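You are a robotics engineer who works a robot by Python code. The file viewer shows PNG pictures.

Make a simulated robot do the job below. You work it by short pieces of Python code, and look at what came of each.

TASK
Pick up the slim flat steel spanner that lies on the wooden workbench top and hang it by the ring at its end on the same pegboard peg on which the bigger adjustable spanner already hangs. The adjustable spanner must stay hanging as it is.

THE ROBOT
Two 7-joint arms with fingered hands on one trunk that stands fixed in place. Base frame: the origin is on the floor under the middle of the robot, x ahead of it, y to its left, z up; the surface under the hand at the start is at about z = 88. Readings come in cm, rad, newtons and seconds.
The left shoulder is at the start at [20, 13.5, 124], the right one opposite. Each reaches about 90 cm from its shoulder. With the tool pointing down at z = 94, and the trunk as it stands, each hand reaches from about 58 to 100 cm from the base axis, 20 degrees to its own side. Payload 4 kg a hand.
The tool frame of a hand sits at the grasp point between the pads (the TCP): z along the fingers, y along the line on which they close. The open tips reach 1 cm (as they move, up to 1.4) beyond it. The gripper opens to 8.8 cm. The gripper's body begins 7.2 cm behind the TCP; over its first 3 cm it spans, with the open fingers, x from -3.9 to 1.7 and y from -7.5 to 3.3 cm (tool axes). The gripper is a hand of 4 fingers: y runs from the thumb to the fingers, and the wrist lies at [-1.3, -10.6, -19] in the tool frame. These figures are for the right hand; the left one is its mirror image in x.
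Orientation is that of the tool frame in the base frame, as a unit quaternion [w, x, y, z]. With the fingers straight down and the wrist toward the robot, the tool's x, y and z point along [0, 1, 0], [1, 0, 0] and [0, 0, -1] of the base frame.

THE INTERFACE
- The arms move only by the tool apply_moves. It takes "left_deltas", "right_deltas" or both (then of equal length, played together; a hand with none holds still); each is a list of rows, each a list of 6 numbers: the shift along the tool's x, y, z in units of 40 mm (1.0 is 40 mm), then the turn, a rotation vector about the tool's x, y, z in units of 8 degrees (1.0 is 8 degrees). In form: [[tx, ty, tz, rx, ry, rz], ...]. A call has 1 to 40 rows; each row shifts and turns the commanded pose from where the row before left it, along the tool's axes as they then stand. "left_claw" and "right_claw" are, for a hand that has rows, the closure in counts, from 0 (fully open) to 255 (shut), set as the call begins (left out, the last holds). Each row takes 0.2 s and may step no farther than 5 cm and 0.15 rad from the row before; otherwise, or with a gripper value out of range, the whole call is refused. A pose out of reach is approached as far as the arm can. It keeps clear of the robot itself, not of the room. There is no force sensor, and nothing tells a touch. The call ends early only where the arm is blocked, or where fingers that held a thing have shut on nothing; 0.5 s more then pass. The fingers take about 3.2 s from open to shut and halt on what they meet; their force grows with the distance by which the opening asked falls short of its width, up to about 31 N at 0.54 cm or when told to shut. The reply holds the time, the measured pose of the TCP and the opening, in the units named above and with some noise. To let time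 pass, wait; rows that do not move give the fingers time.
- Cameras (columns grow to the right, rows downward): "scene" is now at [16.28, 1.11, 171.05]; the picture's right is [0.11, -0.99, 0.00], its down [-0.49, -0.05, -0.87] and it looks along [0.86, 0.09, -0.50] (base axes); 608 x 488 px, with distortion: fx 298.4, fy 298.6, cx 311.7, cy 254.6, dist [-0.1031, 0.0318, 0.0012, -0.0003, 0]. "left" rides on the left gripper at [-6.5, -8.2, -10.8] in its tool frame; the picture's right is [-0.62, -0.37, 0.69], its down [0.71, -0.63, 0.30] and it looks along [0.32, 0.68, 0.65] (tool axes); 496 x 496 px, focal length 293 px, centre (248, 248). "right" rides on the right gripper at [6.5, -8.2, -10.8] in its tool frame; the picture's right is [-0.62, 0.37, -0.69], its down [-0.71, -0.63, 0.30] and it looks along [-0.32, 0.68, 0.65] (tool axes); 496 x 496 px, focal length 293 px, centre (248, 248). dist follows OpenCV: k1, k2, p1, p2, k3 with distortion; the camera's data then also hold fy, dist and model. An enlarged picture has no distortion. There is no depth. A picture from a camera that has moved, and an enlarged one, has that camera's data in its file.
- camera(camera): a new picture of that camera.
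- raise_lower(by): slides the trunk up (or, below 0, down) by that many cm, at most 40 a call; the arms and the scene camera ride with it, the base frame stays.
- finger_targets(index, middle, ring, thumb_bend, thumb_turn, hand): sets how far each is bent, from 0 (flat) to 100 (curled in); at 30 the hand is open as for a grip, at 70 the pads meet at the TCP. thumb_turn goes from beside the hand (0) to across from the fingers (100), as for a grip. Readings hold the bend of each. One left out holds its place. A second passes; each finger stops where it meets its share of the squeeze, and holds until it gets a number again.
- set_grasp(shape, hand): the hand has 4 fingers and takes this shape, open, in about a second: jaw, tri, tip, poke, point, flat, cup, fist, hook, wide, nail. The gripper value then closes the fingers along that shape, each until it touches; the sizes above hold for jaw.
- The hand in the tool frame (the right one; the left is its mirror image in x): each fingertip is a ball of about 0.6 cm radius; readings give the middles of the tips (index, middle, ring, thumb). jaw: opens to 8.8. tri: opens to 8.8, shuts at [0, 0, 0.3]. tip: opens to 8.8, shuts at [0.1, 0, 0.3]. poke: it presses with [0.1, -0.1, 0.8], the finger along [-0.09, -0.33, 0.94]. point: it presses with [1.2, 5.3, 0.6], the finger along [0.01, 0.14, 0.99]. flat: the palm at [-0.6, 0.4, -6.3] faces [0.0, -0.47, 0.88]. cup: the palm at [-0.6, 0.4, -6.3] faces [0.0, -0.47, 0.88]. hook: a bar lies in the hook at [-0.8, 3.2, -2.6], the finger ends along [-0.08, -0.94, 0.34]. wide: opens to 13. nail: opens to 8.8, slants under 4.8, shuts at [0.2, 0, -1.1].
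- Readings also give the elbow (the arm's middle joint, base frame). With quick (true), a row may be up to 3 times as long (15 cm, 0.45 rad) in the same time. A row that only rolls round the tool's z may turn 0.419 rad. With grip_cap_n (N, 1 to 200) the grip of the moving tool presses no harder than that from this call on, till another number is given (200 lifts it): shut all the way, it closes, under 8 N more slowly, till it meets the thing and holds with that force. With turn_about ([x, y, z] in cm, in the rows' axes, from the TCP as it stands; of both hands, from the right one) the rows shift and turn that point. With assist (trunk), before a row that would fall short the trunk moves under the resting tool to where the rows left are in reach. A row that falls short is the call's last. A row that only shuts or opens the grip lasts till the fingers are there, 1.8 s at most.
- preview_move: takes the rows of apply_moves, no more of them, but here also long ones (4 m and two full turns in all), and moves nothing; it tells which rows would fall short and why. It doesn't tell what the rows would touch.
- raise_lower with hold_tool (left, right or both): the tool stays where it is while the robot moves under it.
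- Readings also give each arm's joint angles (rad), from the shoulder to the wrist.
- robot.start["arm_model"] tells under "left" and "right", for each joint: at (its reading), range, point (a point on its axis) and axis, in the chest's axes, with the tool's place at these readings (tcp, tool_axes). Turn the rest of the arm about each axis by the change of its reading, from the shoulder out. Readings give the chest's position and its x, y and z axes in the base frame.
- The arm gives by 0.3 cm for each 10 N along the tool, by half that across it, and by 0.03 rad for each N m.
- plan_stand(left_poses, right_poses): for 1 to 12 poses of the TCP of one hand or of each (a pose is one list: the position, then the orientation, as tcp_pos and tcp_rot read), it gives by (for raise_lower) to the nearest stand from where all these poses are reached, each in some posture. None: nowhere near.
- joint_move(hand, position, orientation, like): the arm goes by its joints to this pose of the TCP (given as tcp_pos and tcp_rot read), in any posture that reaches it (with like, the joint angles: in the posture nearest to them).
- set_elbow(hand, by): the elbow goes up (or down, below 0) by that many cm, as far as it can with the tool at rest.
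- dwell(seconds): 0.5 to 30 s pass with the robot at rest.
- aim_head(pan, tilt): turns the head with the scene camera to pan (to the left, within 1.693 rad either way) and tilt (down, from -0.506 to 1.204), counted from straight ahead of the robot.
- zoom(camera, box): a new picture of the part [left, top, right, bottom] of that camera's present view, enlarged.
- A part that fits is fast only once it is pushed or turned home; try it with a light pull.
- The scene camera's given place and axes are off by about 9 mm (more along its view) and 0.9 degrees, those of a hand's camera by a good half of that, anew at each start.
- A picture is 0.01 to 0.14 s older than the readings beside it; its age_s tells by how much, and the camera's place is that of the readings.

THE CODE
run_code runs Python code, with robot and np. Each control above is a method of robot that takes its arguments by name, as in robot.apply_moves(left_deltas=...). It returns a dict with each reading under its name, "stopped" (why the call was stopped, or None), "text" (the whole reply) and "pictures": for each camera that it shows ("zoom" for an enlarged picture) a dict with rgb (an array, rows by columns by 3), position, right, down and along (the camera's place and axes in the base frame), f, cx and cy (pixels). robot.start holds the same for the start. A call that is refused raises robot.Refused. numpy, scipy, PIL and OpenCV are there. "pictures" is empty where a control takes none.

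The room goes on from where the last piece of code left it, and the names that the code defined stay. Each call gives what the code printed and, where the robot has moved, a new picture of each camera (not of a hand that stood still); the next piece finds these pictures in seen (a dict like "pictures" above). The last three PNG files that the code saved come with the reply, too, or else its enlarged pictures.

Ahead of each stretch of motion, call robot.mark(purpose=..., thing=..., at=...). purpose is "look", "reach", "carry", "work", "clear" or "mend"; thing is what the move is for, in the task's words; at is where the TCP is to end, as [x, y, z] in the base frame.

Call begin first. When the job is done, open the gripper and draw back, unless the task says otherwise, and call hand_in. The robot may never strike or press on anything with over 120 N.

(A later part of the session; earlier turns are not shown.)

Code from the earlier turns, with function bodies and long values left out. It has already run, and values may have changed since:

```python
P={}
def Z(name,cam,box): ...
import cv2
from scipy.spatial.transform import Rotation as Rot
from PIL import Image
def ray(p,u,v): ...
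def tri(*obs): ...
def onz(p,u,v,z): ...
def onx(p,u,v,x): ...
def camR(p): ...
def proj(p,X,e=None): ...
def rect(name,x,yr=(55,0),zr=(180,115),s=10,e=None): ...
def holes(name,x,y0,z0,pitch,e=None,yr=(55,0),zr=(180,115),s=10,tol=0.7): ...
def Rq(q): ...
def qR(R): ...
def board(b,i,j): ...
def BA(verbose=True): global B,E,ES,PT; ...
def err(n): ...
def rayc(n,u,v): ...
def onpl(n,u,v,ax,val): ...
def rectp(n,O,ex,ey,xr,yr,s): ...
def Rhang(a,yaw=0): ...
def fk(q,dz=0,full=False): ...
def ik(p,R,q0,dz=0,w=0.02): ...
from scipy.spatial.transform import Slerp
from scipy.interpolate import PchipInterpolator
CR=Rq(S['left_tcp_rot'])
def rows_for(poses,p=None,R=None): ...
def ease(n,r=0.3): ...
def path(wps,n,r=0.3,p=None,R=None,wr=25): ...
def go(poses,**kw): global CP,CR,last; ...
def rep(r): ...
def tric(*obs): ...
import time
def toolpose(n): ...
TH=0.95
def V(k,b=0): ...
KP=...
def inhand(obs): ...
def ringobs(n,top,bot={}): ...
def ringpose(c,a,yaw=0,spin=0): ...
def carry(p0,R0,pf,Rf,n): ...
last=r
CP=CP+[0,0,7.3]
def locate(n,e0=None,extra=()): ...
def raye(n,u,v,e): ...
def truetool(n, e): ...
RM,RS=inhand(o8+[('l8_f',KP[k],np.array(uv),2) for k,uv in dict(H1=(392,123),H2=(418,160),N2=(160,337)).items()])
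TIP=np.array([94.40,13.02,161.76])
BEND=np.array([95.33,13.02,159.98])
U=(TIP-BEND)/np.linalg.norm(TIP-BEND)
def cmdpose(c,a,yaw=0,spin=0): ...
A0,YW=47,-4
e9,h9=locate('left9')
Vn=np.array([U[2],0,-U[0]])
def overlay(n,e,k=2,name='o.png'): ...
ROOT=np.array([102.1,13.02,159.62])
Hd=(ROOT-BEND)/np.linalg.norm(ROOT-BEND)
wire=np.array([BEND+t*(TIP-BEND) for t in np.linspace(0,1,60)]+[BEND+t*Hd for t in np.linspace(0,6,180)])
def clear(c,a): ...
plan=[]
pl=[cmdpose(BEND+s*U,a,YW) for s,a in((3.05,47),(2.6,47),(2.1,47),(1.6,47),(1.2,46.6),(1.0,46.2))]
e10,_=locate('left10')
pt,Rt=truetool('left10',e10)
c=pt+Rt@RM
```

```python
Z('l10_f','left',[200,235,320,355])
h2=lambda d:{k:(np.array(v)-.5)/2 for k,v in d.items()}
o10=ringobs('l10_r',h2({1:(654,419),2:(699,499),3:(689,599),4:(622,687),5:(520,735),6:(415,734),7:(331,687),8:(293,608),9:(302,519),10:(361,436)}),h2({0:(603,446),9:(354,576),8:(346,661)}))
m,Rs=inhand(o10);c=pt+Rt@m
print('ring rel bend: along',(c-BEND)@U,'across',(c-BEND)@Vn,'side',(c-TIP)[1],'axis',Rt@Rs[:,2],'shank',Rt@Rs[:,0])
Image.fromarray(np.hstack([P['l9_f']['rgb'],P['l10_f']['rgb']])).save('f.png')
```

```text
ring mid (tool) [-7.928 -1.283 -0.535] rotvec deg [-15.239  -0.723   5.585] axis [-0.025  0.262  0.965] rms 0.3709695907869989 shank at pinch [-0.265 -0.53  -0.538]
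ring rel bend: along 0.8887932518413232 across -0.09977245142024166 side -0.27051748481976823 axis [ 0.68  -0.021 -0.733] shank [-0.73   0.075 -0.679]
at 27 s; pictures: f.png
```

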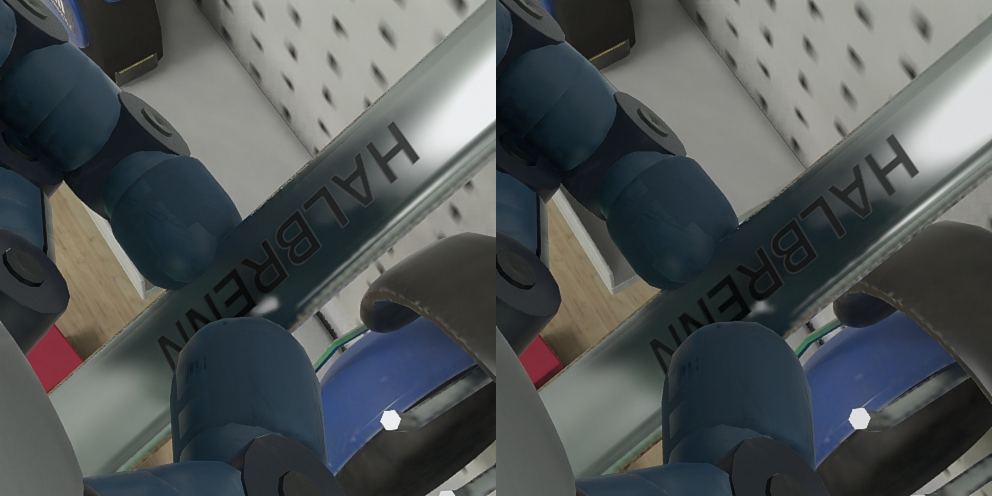

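```python
RM,RS=inhand(o10+[('l10_f',KP[k],np.array(uv),2) for k,uv in dict(H1=(391,135),H2=(421,171),N2=(156,340)).items()])
OFFP=pt-CP;OFFR=Rt@CR.T
c=pt+Rt@RM;Rn=Rt@RS;print(c)
dR=Rot.from_matrix(Rhang(46.5,YW).T@Rn).as_rotvec();print(np.degrees(dR))
st=[(c,46.5)]+plan[4:9]
st[1]=(st[1][0]+[0,-.08,0],st[1][1])
aa=np.array([46.5-a for _,a in st]);f=PchipInterpolator(aa,np.array([p for p,_ in st]))
pl=[]
for t in ease(13,.25):
    a=t*aa[-1];R=Rhang(46.5-a,YW)@Rot.from_rotvec(dR*(1-t)).as_matrix()@RS.T
    pl.append((f(a)-R@RM-OFFP,OFFR.T@R));print(round(46.5-a,1),f(a),round(clear(f(a),46.5-a),2))
pv=robot.preview_move(left_deltas=rows_for(pl));print(pv['text'])
assert 'every row is in reach' in pv['text']
r=go(pl)
Z('l11_f','left',[200,235,320,355]);Z('l11_r','left',[330,130,450,250])
P['left11']=robot.camera(camera='left')['pictures']['left']
e11,_=locate('left11');pt,Rt=truetool('left11',e11);c=pt+Rt@RM
print('off',pt-CP,Rot.from_matrix(Rt@CR.T).as_rotvec(),'ring',c)
overlay('l11_r',e11);Image.fromarray(P['l11_f']['rgb']).save('f.png')
```

```text
ring mid (tool) [-7.933 -1.254 -0.493] rotvec deg [-15.369  -0.421   6.175] axis [-0.022  0.264  0.964] rms 0.8560743403004726 shank at pinch [-0.277 -0.428 -0.548]
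[ 94.865  12.766 160.688]
[-1.643  0.924  2.015]
45.7 [ 94.907  12.797 160.643] 0.16
43.6 [ 95.017  12.875 160.526] 0.22
40.6 [ 95.161  12.947 160.382] 0.24
37.3 [ 95.298  12.997 160.246] 0.27
34.1 [ 95.432  13.02  160.14 ] 0.27
30.9 [ 95.57   13.02  160.068] 0.25
27.6 [ 95.715  13.02  160.013] 0.25
24.4 [ 95.885  13.02  159.975] 0.23
21.2 [ 96.086  13.02  159.946] 0.27
17.9 [ 96.3    13.02  159.927] 0.31
14.9 [ 96.512  13.02  159.913] 0.34
12.8 [ 96.67   13.02  159.907] 0.36
12.0 [ 96.728  13.02  159.906] 0.37
every row is in reach
left fingertips at the last pose, as now bent (base frame): [[94.9, 14.1, 152.2], [90.9, 14.6, 152.1], [90.0, 14.5, 150.9], [94.2, 12.2, 152.4]]
stopped None t 30.4 pos [95.77, 13.32, 151.79] cmd [ 95.806  13.332 151.693] rot err [ 0.002  0.002 -0.004]
gap 0.54 [75.0, 100.0, 100.0, 50.0, 100.0] [[-0.33, 0.51, -1.01], [0.73, -0.19, -4.89], [2.12, -0.43, -5.51], [-0.09, -1.43, -1.13]] q [-0.588, 0.745, -0.979, 1.222, 0.559, 0.148, 1.628] elbow [43.29, 1.8, 156.29] chest [20.13, -0.08, 131.31]
left11 129 holes; e-E [ 0.     0.    -0.001 -0.113 -0.268  0.001] sd [0.001 0.001 0.001 0.029 0.036 0.028] rms 0.23005881831983677
off [-0.059  0.09   0.199] [ 0.002  0.001 -0.003] ring [ 96.759  13.108 159.868]
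at 30 s; pictures: scene, left, o.png, f.png
```

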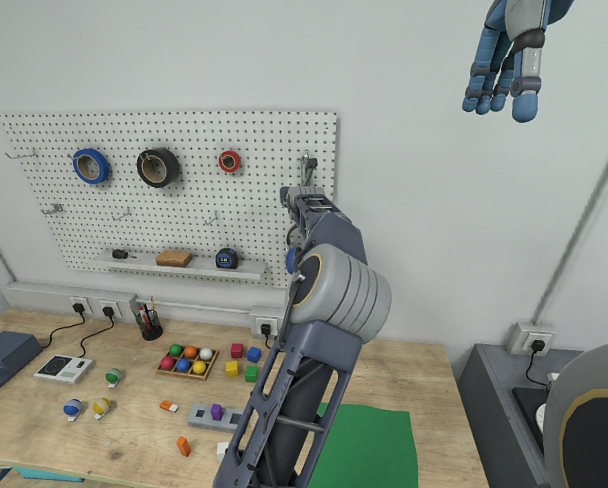

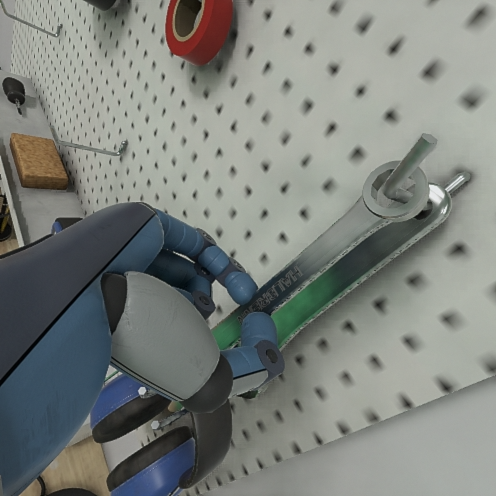

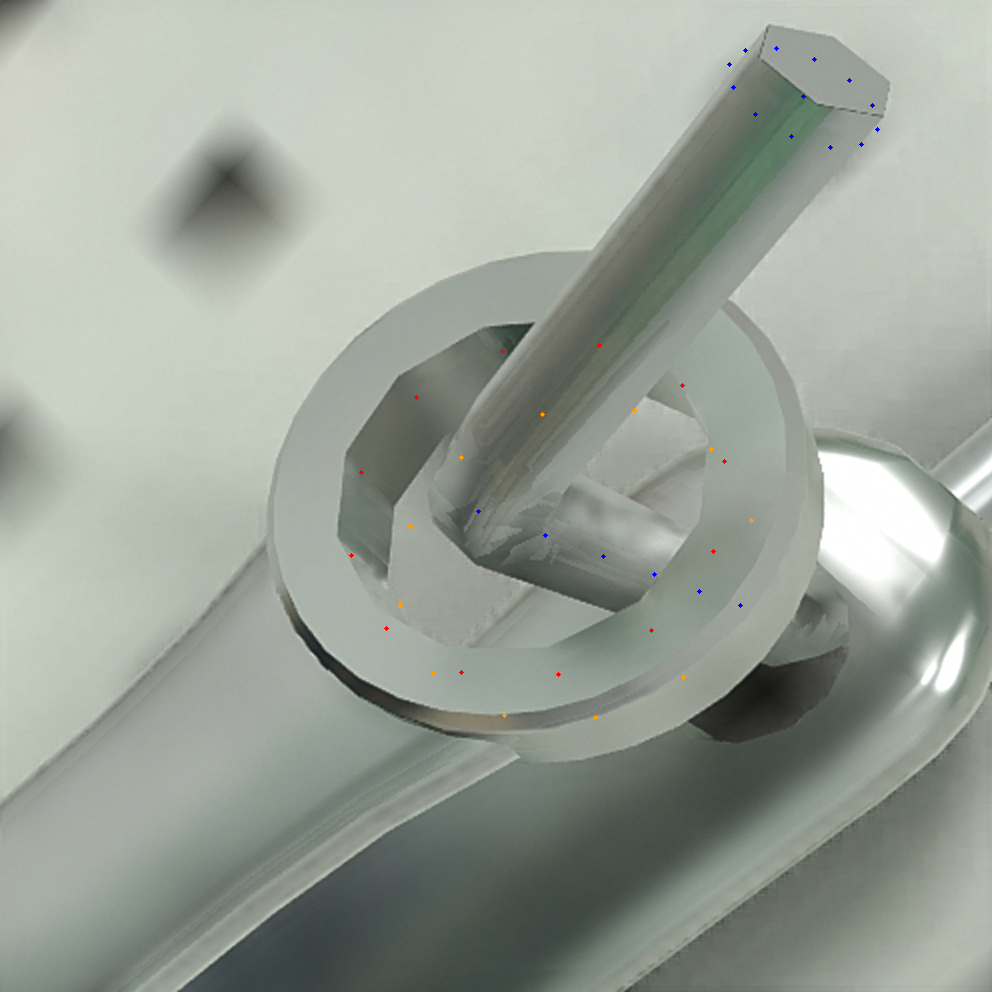

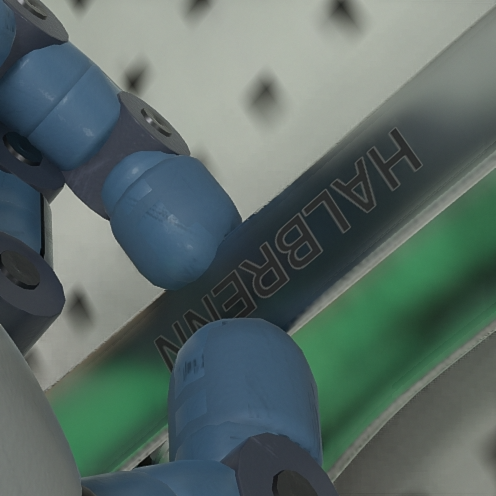

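```python
o11=ringobs('l11_r',h2({11:(485,327),10:(399,376),9:(345,455),8:(337,540),5:(545,648),4:(638,603),3:(698,522),2:(707,432)}),h2({9:(394,505),8:(387,586)}))
RM,RS=inhand(o11+[('l11_f',KP[k],np.array(uv),2) for k,uv in dict(H1=(394,129),H2=(420,167),N2=(156,339)).items()])
c=pt+Rt@RM;Rn=Rt@RS;print('ring',c,'axis',Rn[:,2],'shank',Rn[:,0],'jaw end',c+16.3*Rn[:,0])
for x in(96,97,98,99,100): print('headband top outline',onpl('s7_adj',297,389,0,x),onpl('s_adj',280,452,0,x))
print('tip',[ (lambda o,d:o+d*(13.02-o[1])/d[1])(*raye('l11_r',*uv,e11)) for uv in((412,35),(237,255))])
OFFP=pt-CP;OFFR=Rt@CR.T
cf=np.array([97.8,13.02,BEND[2]+(97.8-BEND[0])*Hd[2]-0.40])
sl=Slerp([0,1],Rot.from_matrix([Rn,Rhang(1.5,-2)]))
pl=[]
for t in ease(7,.4):
    R=sl(min(t,1)).as_matrix()@RS.T;cc=c+(cf-c)*[t,t,t**2]
    pl.append((cc-R@RM-OFFP,OFFR.T@R));a=np.degrees(-np.arcsin((R@RS)[2,2]));print(cc,round(a,1),round(clear(cc,a),2),cc+16.3*(R@RS)[:,0])
print(robot.preview_move(left_deltas=rows_for(pl))['text'])
q=np.array(last['left_joint angles'])
for p,R in pl: q,e_=ik(p,R,q,7.4);print(q,round(e_,2))
```

```text
ring mid (tool) [-7.972 -1.125 -0.518] rotvec deg [-15.539  -0.551   5.333] axis [-0.022  0.267  0.963] rms 0.6203776958447985 shank at pinch [-0.305 -0.408 -0.541]
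ring [ 96.784  13.241 159.89 ] axis [ 0.977 -0.062 -0.206] shank [-0.206  0.    -0.978] jaw end [ 93.42   13.243 143.941]
headband top outline [ 96.     12.558 142.518] [ 96.     12.59  142.164]
headband top outline [ 97.     12.695 142.076] [ 97.     12.727 141.808]
headband top outline [ 98.     12.832 141.635] [ 98.     12.864 141.453]
headband top outline [ 99.     12.969 141.193] [ 99.     13.001 141.097]
headband top outline [100.     13.106 140.752] [100.     13.138 140.742]
tip [array([ 94.363,  13.02 , 161.855]), array([ 95.291,  13.02 , 159.98 ])]
[ 96.84   13.229 159.888] 11.3 0.21 [ 93.636  13.229 143.906]
[ 96.991  13.196 159.872] 9.8 0.25 [ 94.22   13.194 143.809]
[ 97.191  13.152 159.819] 7.7 0.29 [ 94.995  13.15  143.668]
[ 97.393  13.108 159.731] 5.7 0.29 [ 95.784  13.108 143.511]
[ 97.593  13.065 159.61 ] 3.6 0.2 [ 96.563  13.071 143.343]
[ 97.744  13.032 159.496] 2.1 0.09 [ 97.154  13.044 143.207]
[ 97.8    13.02  159.449] 1.5 0.05 [ 97.374  13.035 143.154]
every row is in reach
left fingertips at the last pose, as now bent (base frame): [[97.3, 13.9, 151.6], [93.3, 14.3, 150.8], [92.6, 14.1, 149.4], [96.7, 12.1, 151.6]]
[-0.59   0.762 -0.987  1.219  0.566  0.133  1.64 ] 0.0
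[-0.59   0.778 -0.99   1.217  0.576  0.102  1.652] 0.0
[-0.59   0.799 -0.997  1.213  0.591  0.061  1.668] 0.0
[-0.589  0.824 -1.006  1.207  0.607  0.021  1.685] 0.0
[-0.588  0.851 -1.018  1.2    0.626 -0.016  1.703] 0.0
[-0.588  0.872 -1.028  1.192  0.642 -0.043  1.717] 0.0
[-0.588  0.881 -1.033  1.189  0.648 -0.053  1.722] 0.0
at 30 s; pictures: scene
```

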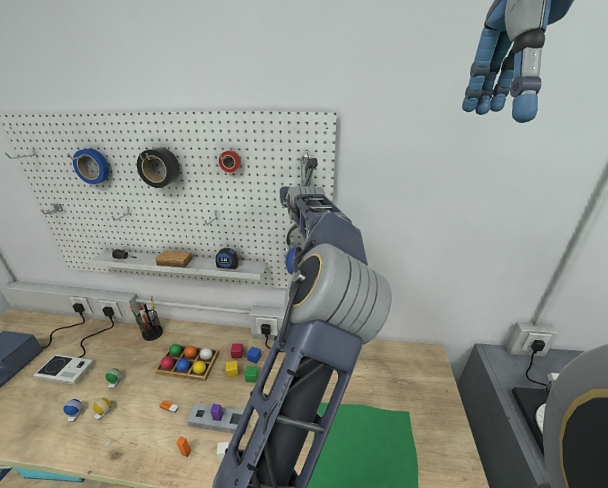

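```python
r=go(pl)
Z('l12_f','left',[200,235,320,355]);Z('l12_r','left',[330,130,450,250])
P['left12']=robot.camera(camera='left')['pictures']['left']
e12,_=locate('left12');pt,Rt=truetool('left12',e12);c=pt+Rt@RM
print('off',pt-CP,Rot.from_matrix(Rt@CR.T).as_rotvec(),'ring',c)
Z('s12','scene',[277,140,337,200]);Z('r12','right',[175,0,245,70])
overlay('l12_r',e12);Image.fromarray(P['s12']['rgb']).save('f.png');Image.fromarray(P['r12']['rgb']).save('t.png')
```

```text
stopped None t 32.1 pos [98.18, 13.18, 151.35] cmd [ 98.279  13.135 151.196] rot err [ 0.003  0.001 -0.001]
gap 0.54 [75.0, 100.0, 100.0, 50.0, 100.0] [[-0.42, 0.67, -1.03], [0.73, -0.19, -4.89], [2.12, -0.43, -5.51], [-0.09, -1.4, -1.13]] q [-0.59, 0.867, -1.03, 1.197, 0.641, -0.052, 1.717] elbow [45.84, 0.06, 153.19] chest [20.14, -0.08, 131.31]
left12 134 holes; e-E [ 0.    -0.001  0.001 -0.029 -0.259 -0.016] sd [0.001 0.001 0.001 0.025 0.032 0.024] rms 0.22736049680291046
off [-0.159  0.076  0.252] [ 0.003  0.002 -0.001] ring [ 97.711  12.997 159.502]
at 32 s; pictures: scene, left, o.png, f.png, t.png
```

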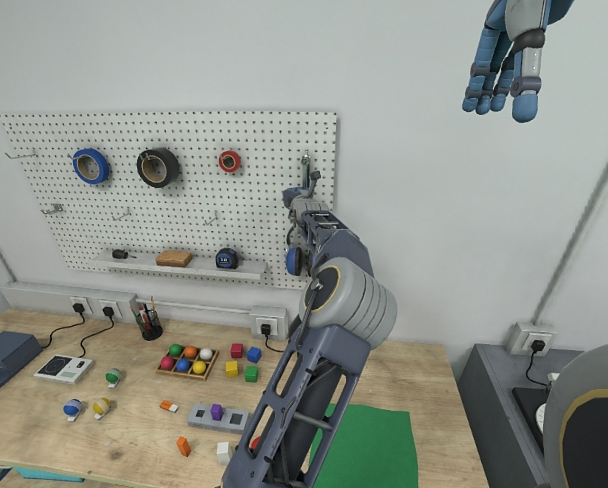

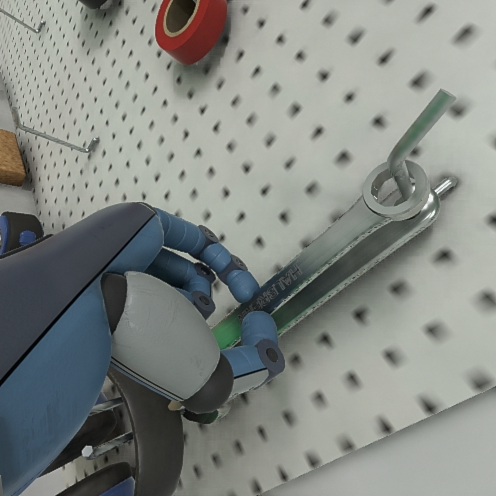

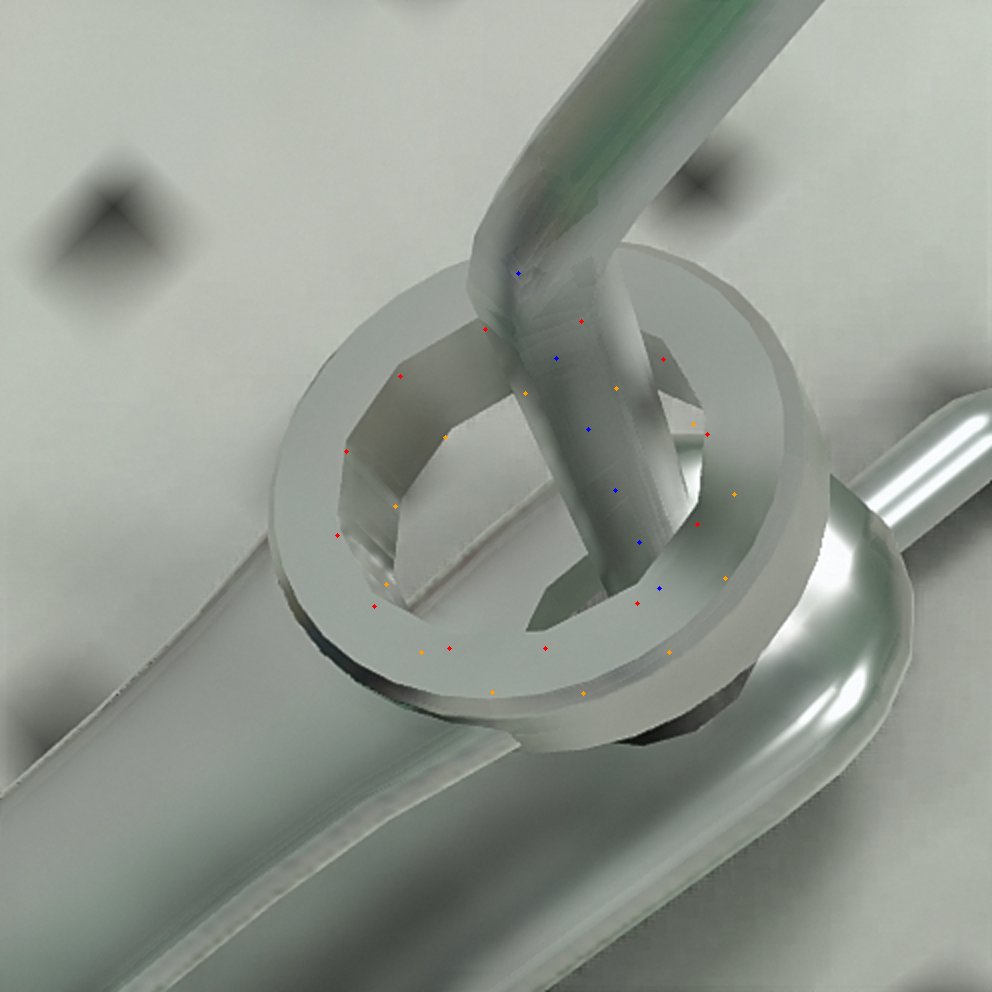

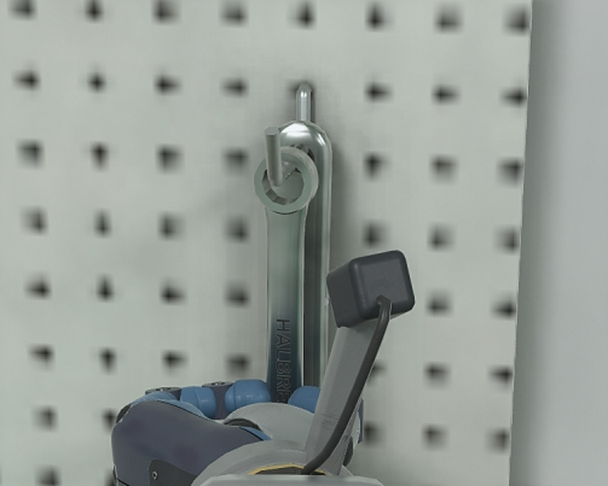

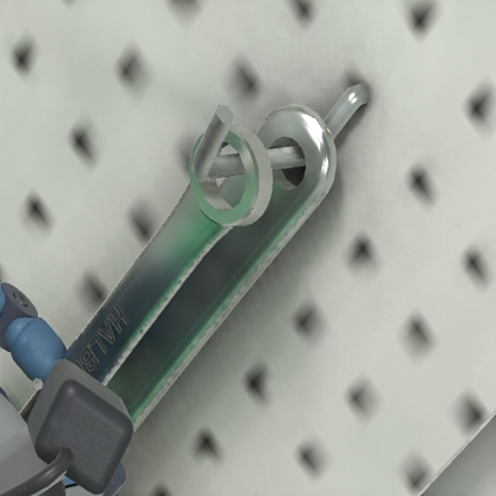

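```python
back=CP+[-16,0,0]
robot.mark(purpose='clear',thing='slim flat steel spanner',at=[float(v) for v in back])
print(robot.preview_move(left_deltas=rows_for(path([(back,CR)],9,r=.45)))['text'])
r=go([(CP,CR)],left_claw=150)
Z('l13','left',[170,70,490,390]);Z('s13','scene',[277,140,337,200]);
```

```text
every row is in reach
left fingertips at the last pose, as now bent (base frame): [[81.4, 14.0, 151.7], [77.3, 14.3, 150.8], [76.6, 14.1, 149.4], [80.7, 12.1, 151.7]]
stopped None t 33.4 pos [98.2, 13.14, 151.3] cmd [ 98.279  13.135 151.196] rot err [ 0.001  0.001 -0.002]
gap 3.7 [62.0, 94.0, 95.0, 41.0, 100.0] [[-0.05, 2.4, -1.0], [0.72, -0.31, -3.93], [2.14, -0.56, -4.66], [-0.14, -2.53, -1.05]] q [-0.59, 0.869, -1.031, 1.194, 0.642, -0.051, 1.717] elbow [45.55, 0.06, 153.34] chest [20.13, -0.09, 131.31]
at 33 s; pictures: scene, left, 101_zoom.png, 102_zoom.png
```

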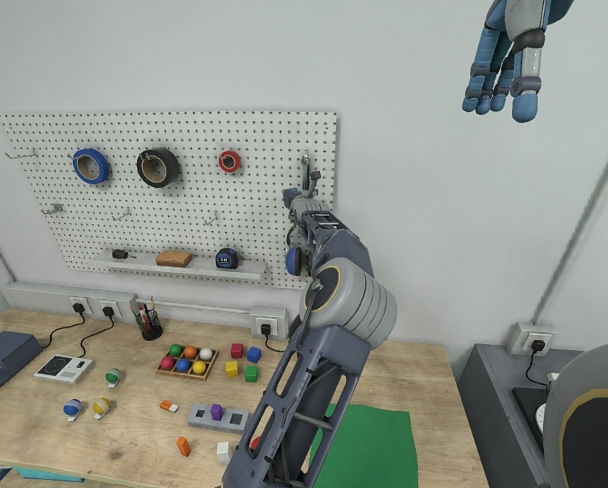

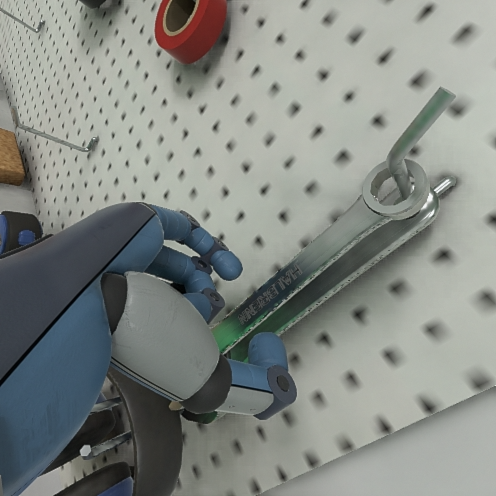

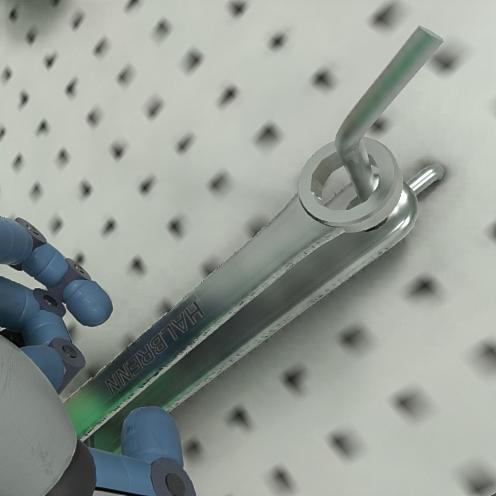

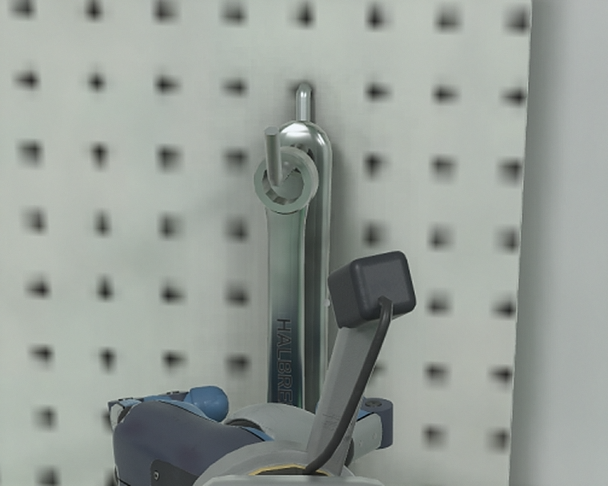

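```python
r=go(path([(back,CR)],9,r=.45),left_claw=0)
Z('r14','right',[145,0,255,110]);Z('s14','scene',[262,145,352,240]);Z('l14','left',[250,200,496,446]);
```

```text
stopped None t 35.5 pos [82.08, 13.11, 151.39] cmd [ 82.279  13.135 151.196] rot err [ 0.001  0.001 -0.002]
gap 8.68 [30.0, 93.0, 95.0, 31.0, 97.0] [[-0.14, 4.88, 0.2], [0.72, -0.31, -3.93], [2.14, -0.56, -4.66], [-0.02, -4.99, 0.11]] q [-1.005, 0.422, -1.121, 1.901, 0.562, -0.407, 1.522] elbow [31.36, 1.8, 163.66] chest [20.1, -0.08, 131.32]
at 36 s; pictures: scene, left, 105_zoom.png, 106_zoom.png, 107_zoom.png
```

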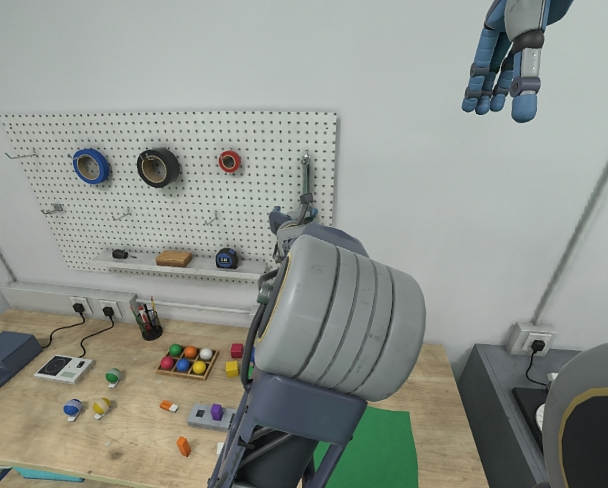

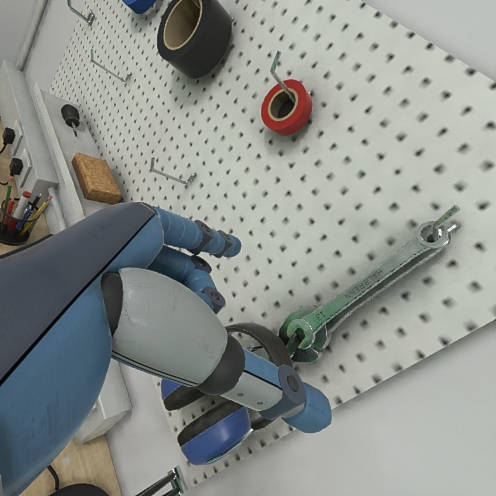

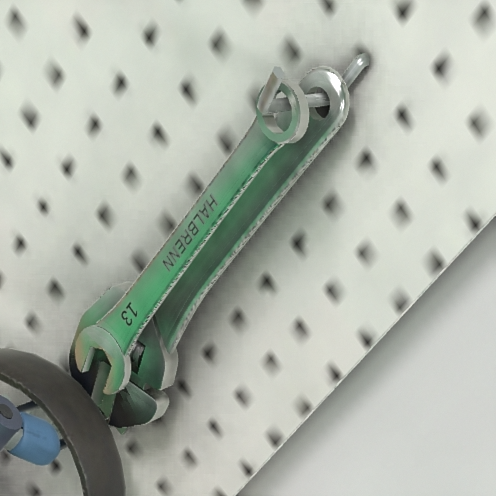

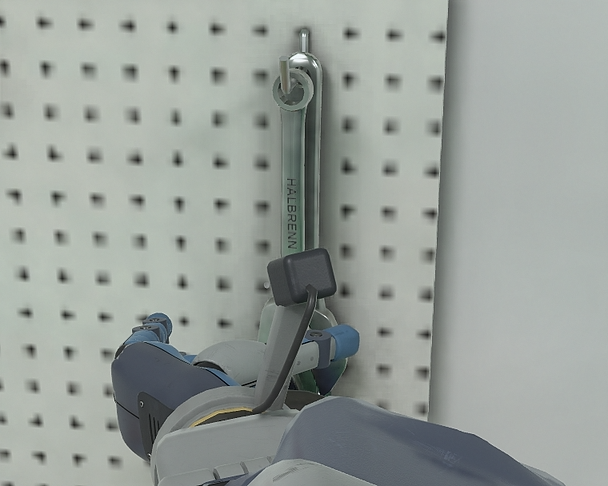

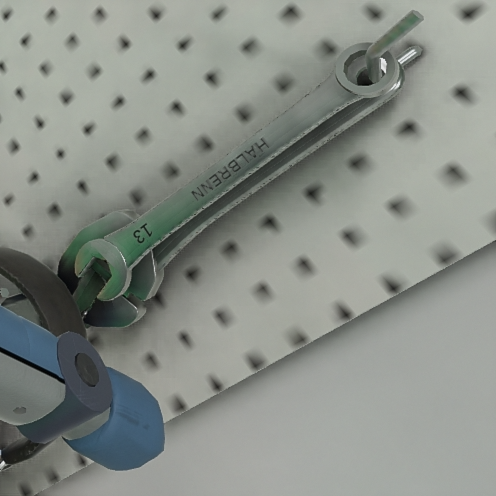

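```python
time.sleep(2)
Z('r15','right',[145,0,255,110]);rr=robot.camera(camera='right');print(rr['text'][:200])
print('ring',tric(('r14',279,113),('s14',292,89),('l14',364,69)),'13',tric(('r14',131,314),('l14',143,234)))
Image.fromarray(np.hstack([P['r14']['rgb'],P['r15']['rgb'],rr['pictures']['right']['rgb']])).save('f.png')
Image.fromarray(np.hstack([P['s7_adj']['rgb'],P['s14']['rgb']])).save('t.png')
```

```text
taken
ring (array([ 97.377,  12.933, 159.406]), array([0.112, 0.174, 0.066])) 13 (array([ 97.207,  12.848, 147.497]), array([0.003, 0.003]))
at 36 s; pictures: f.png, t.png
```

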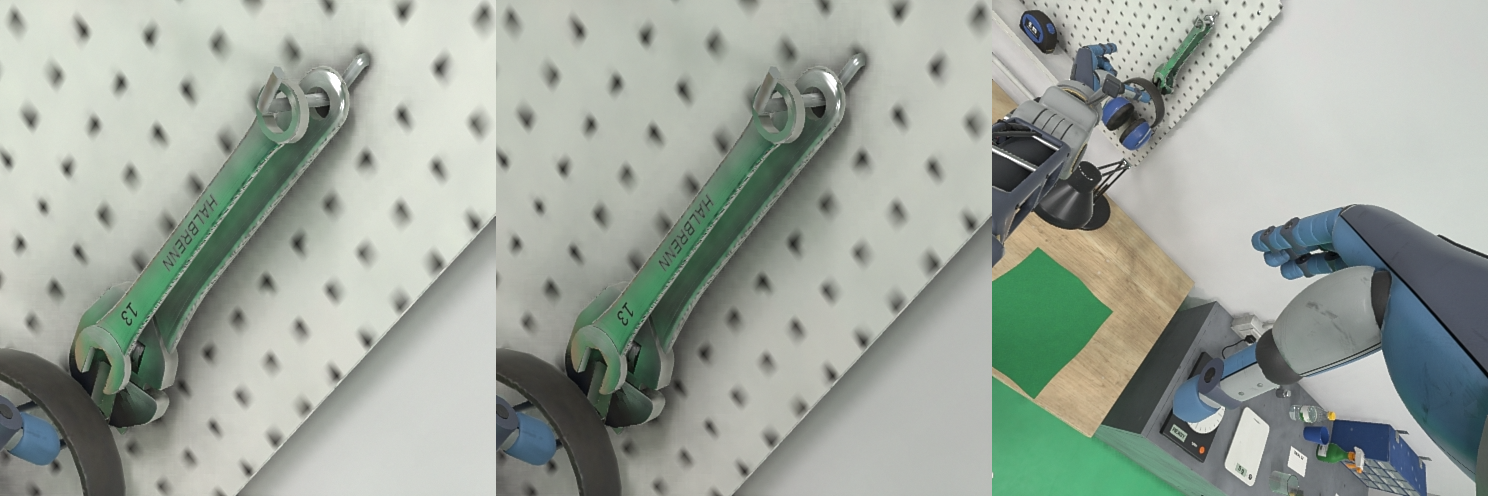

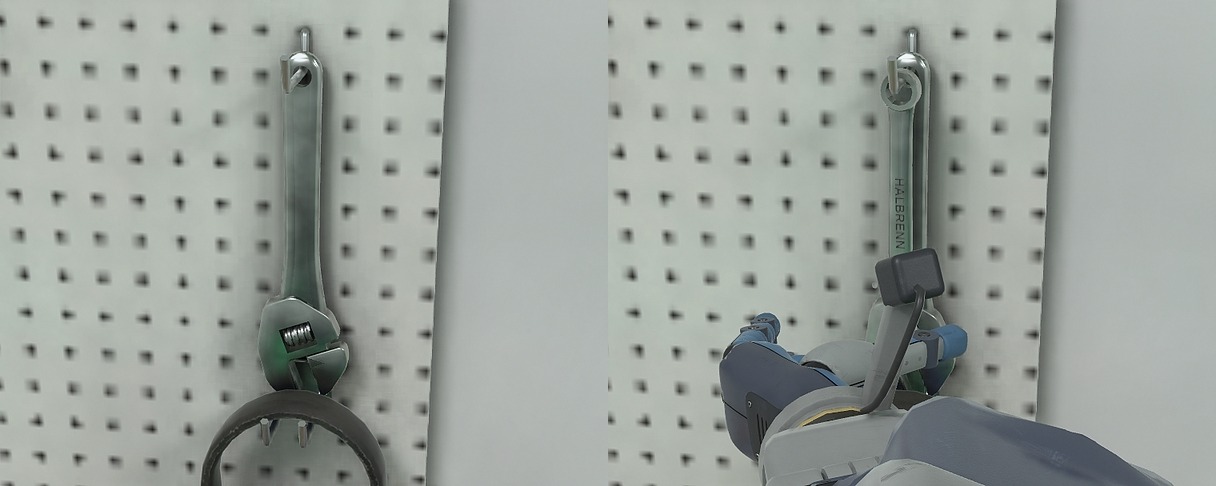

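Request:
hand_in()

```text
Handed in.
```

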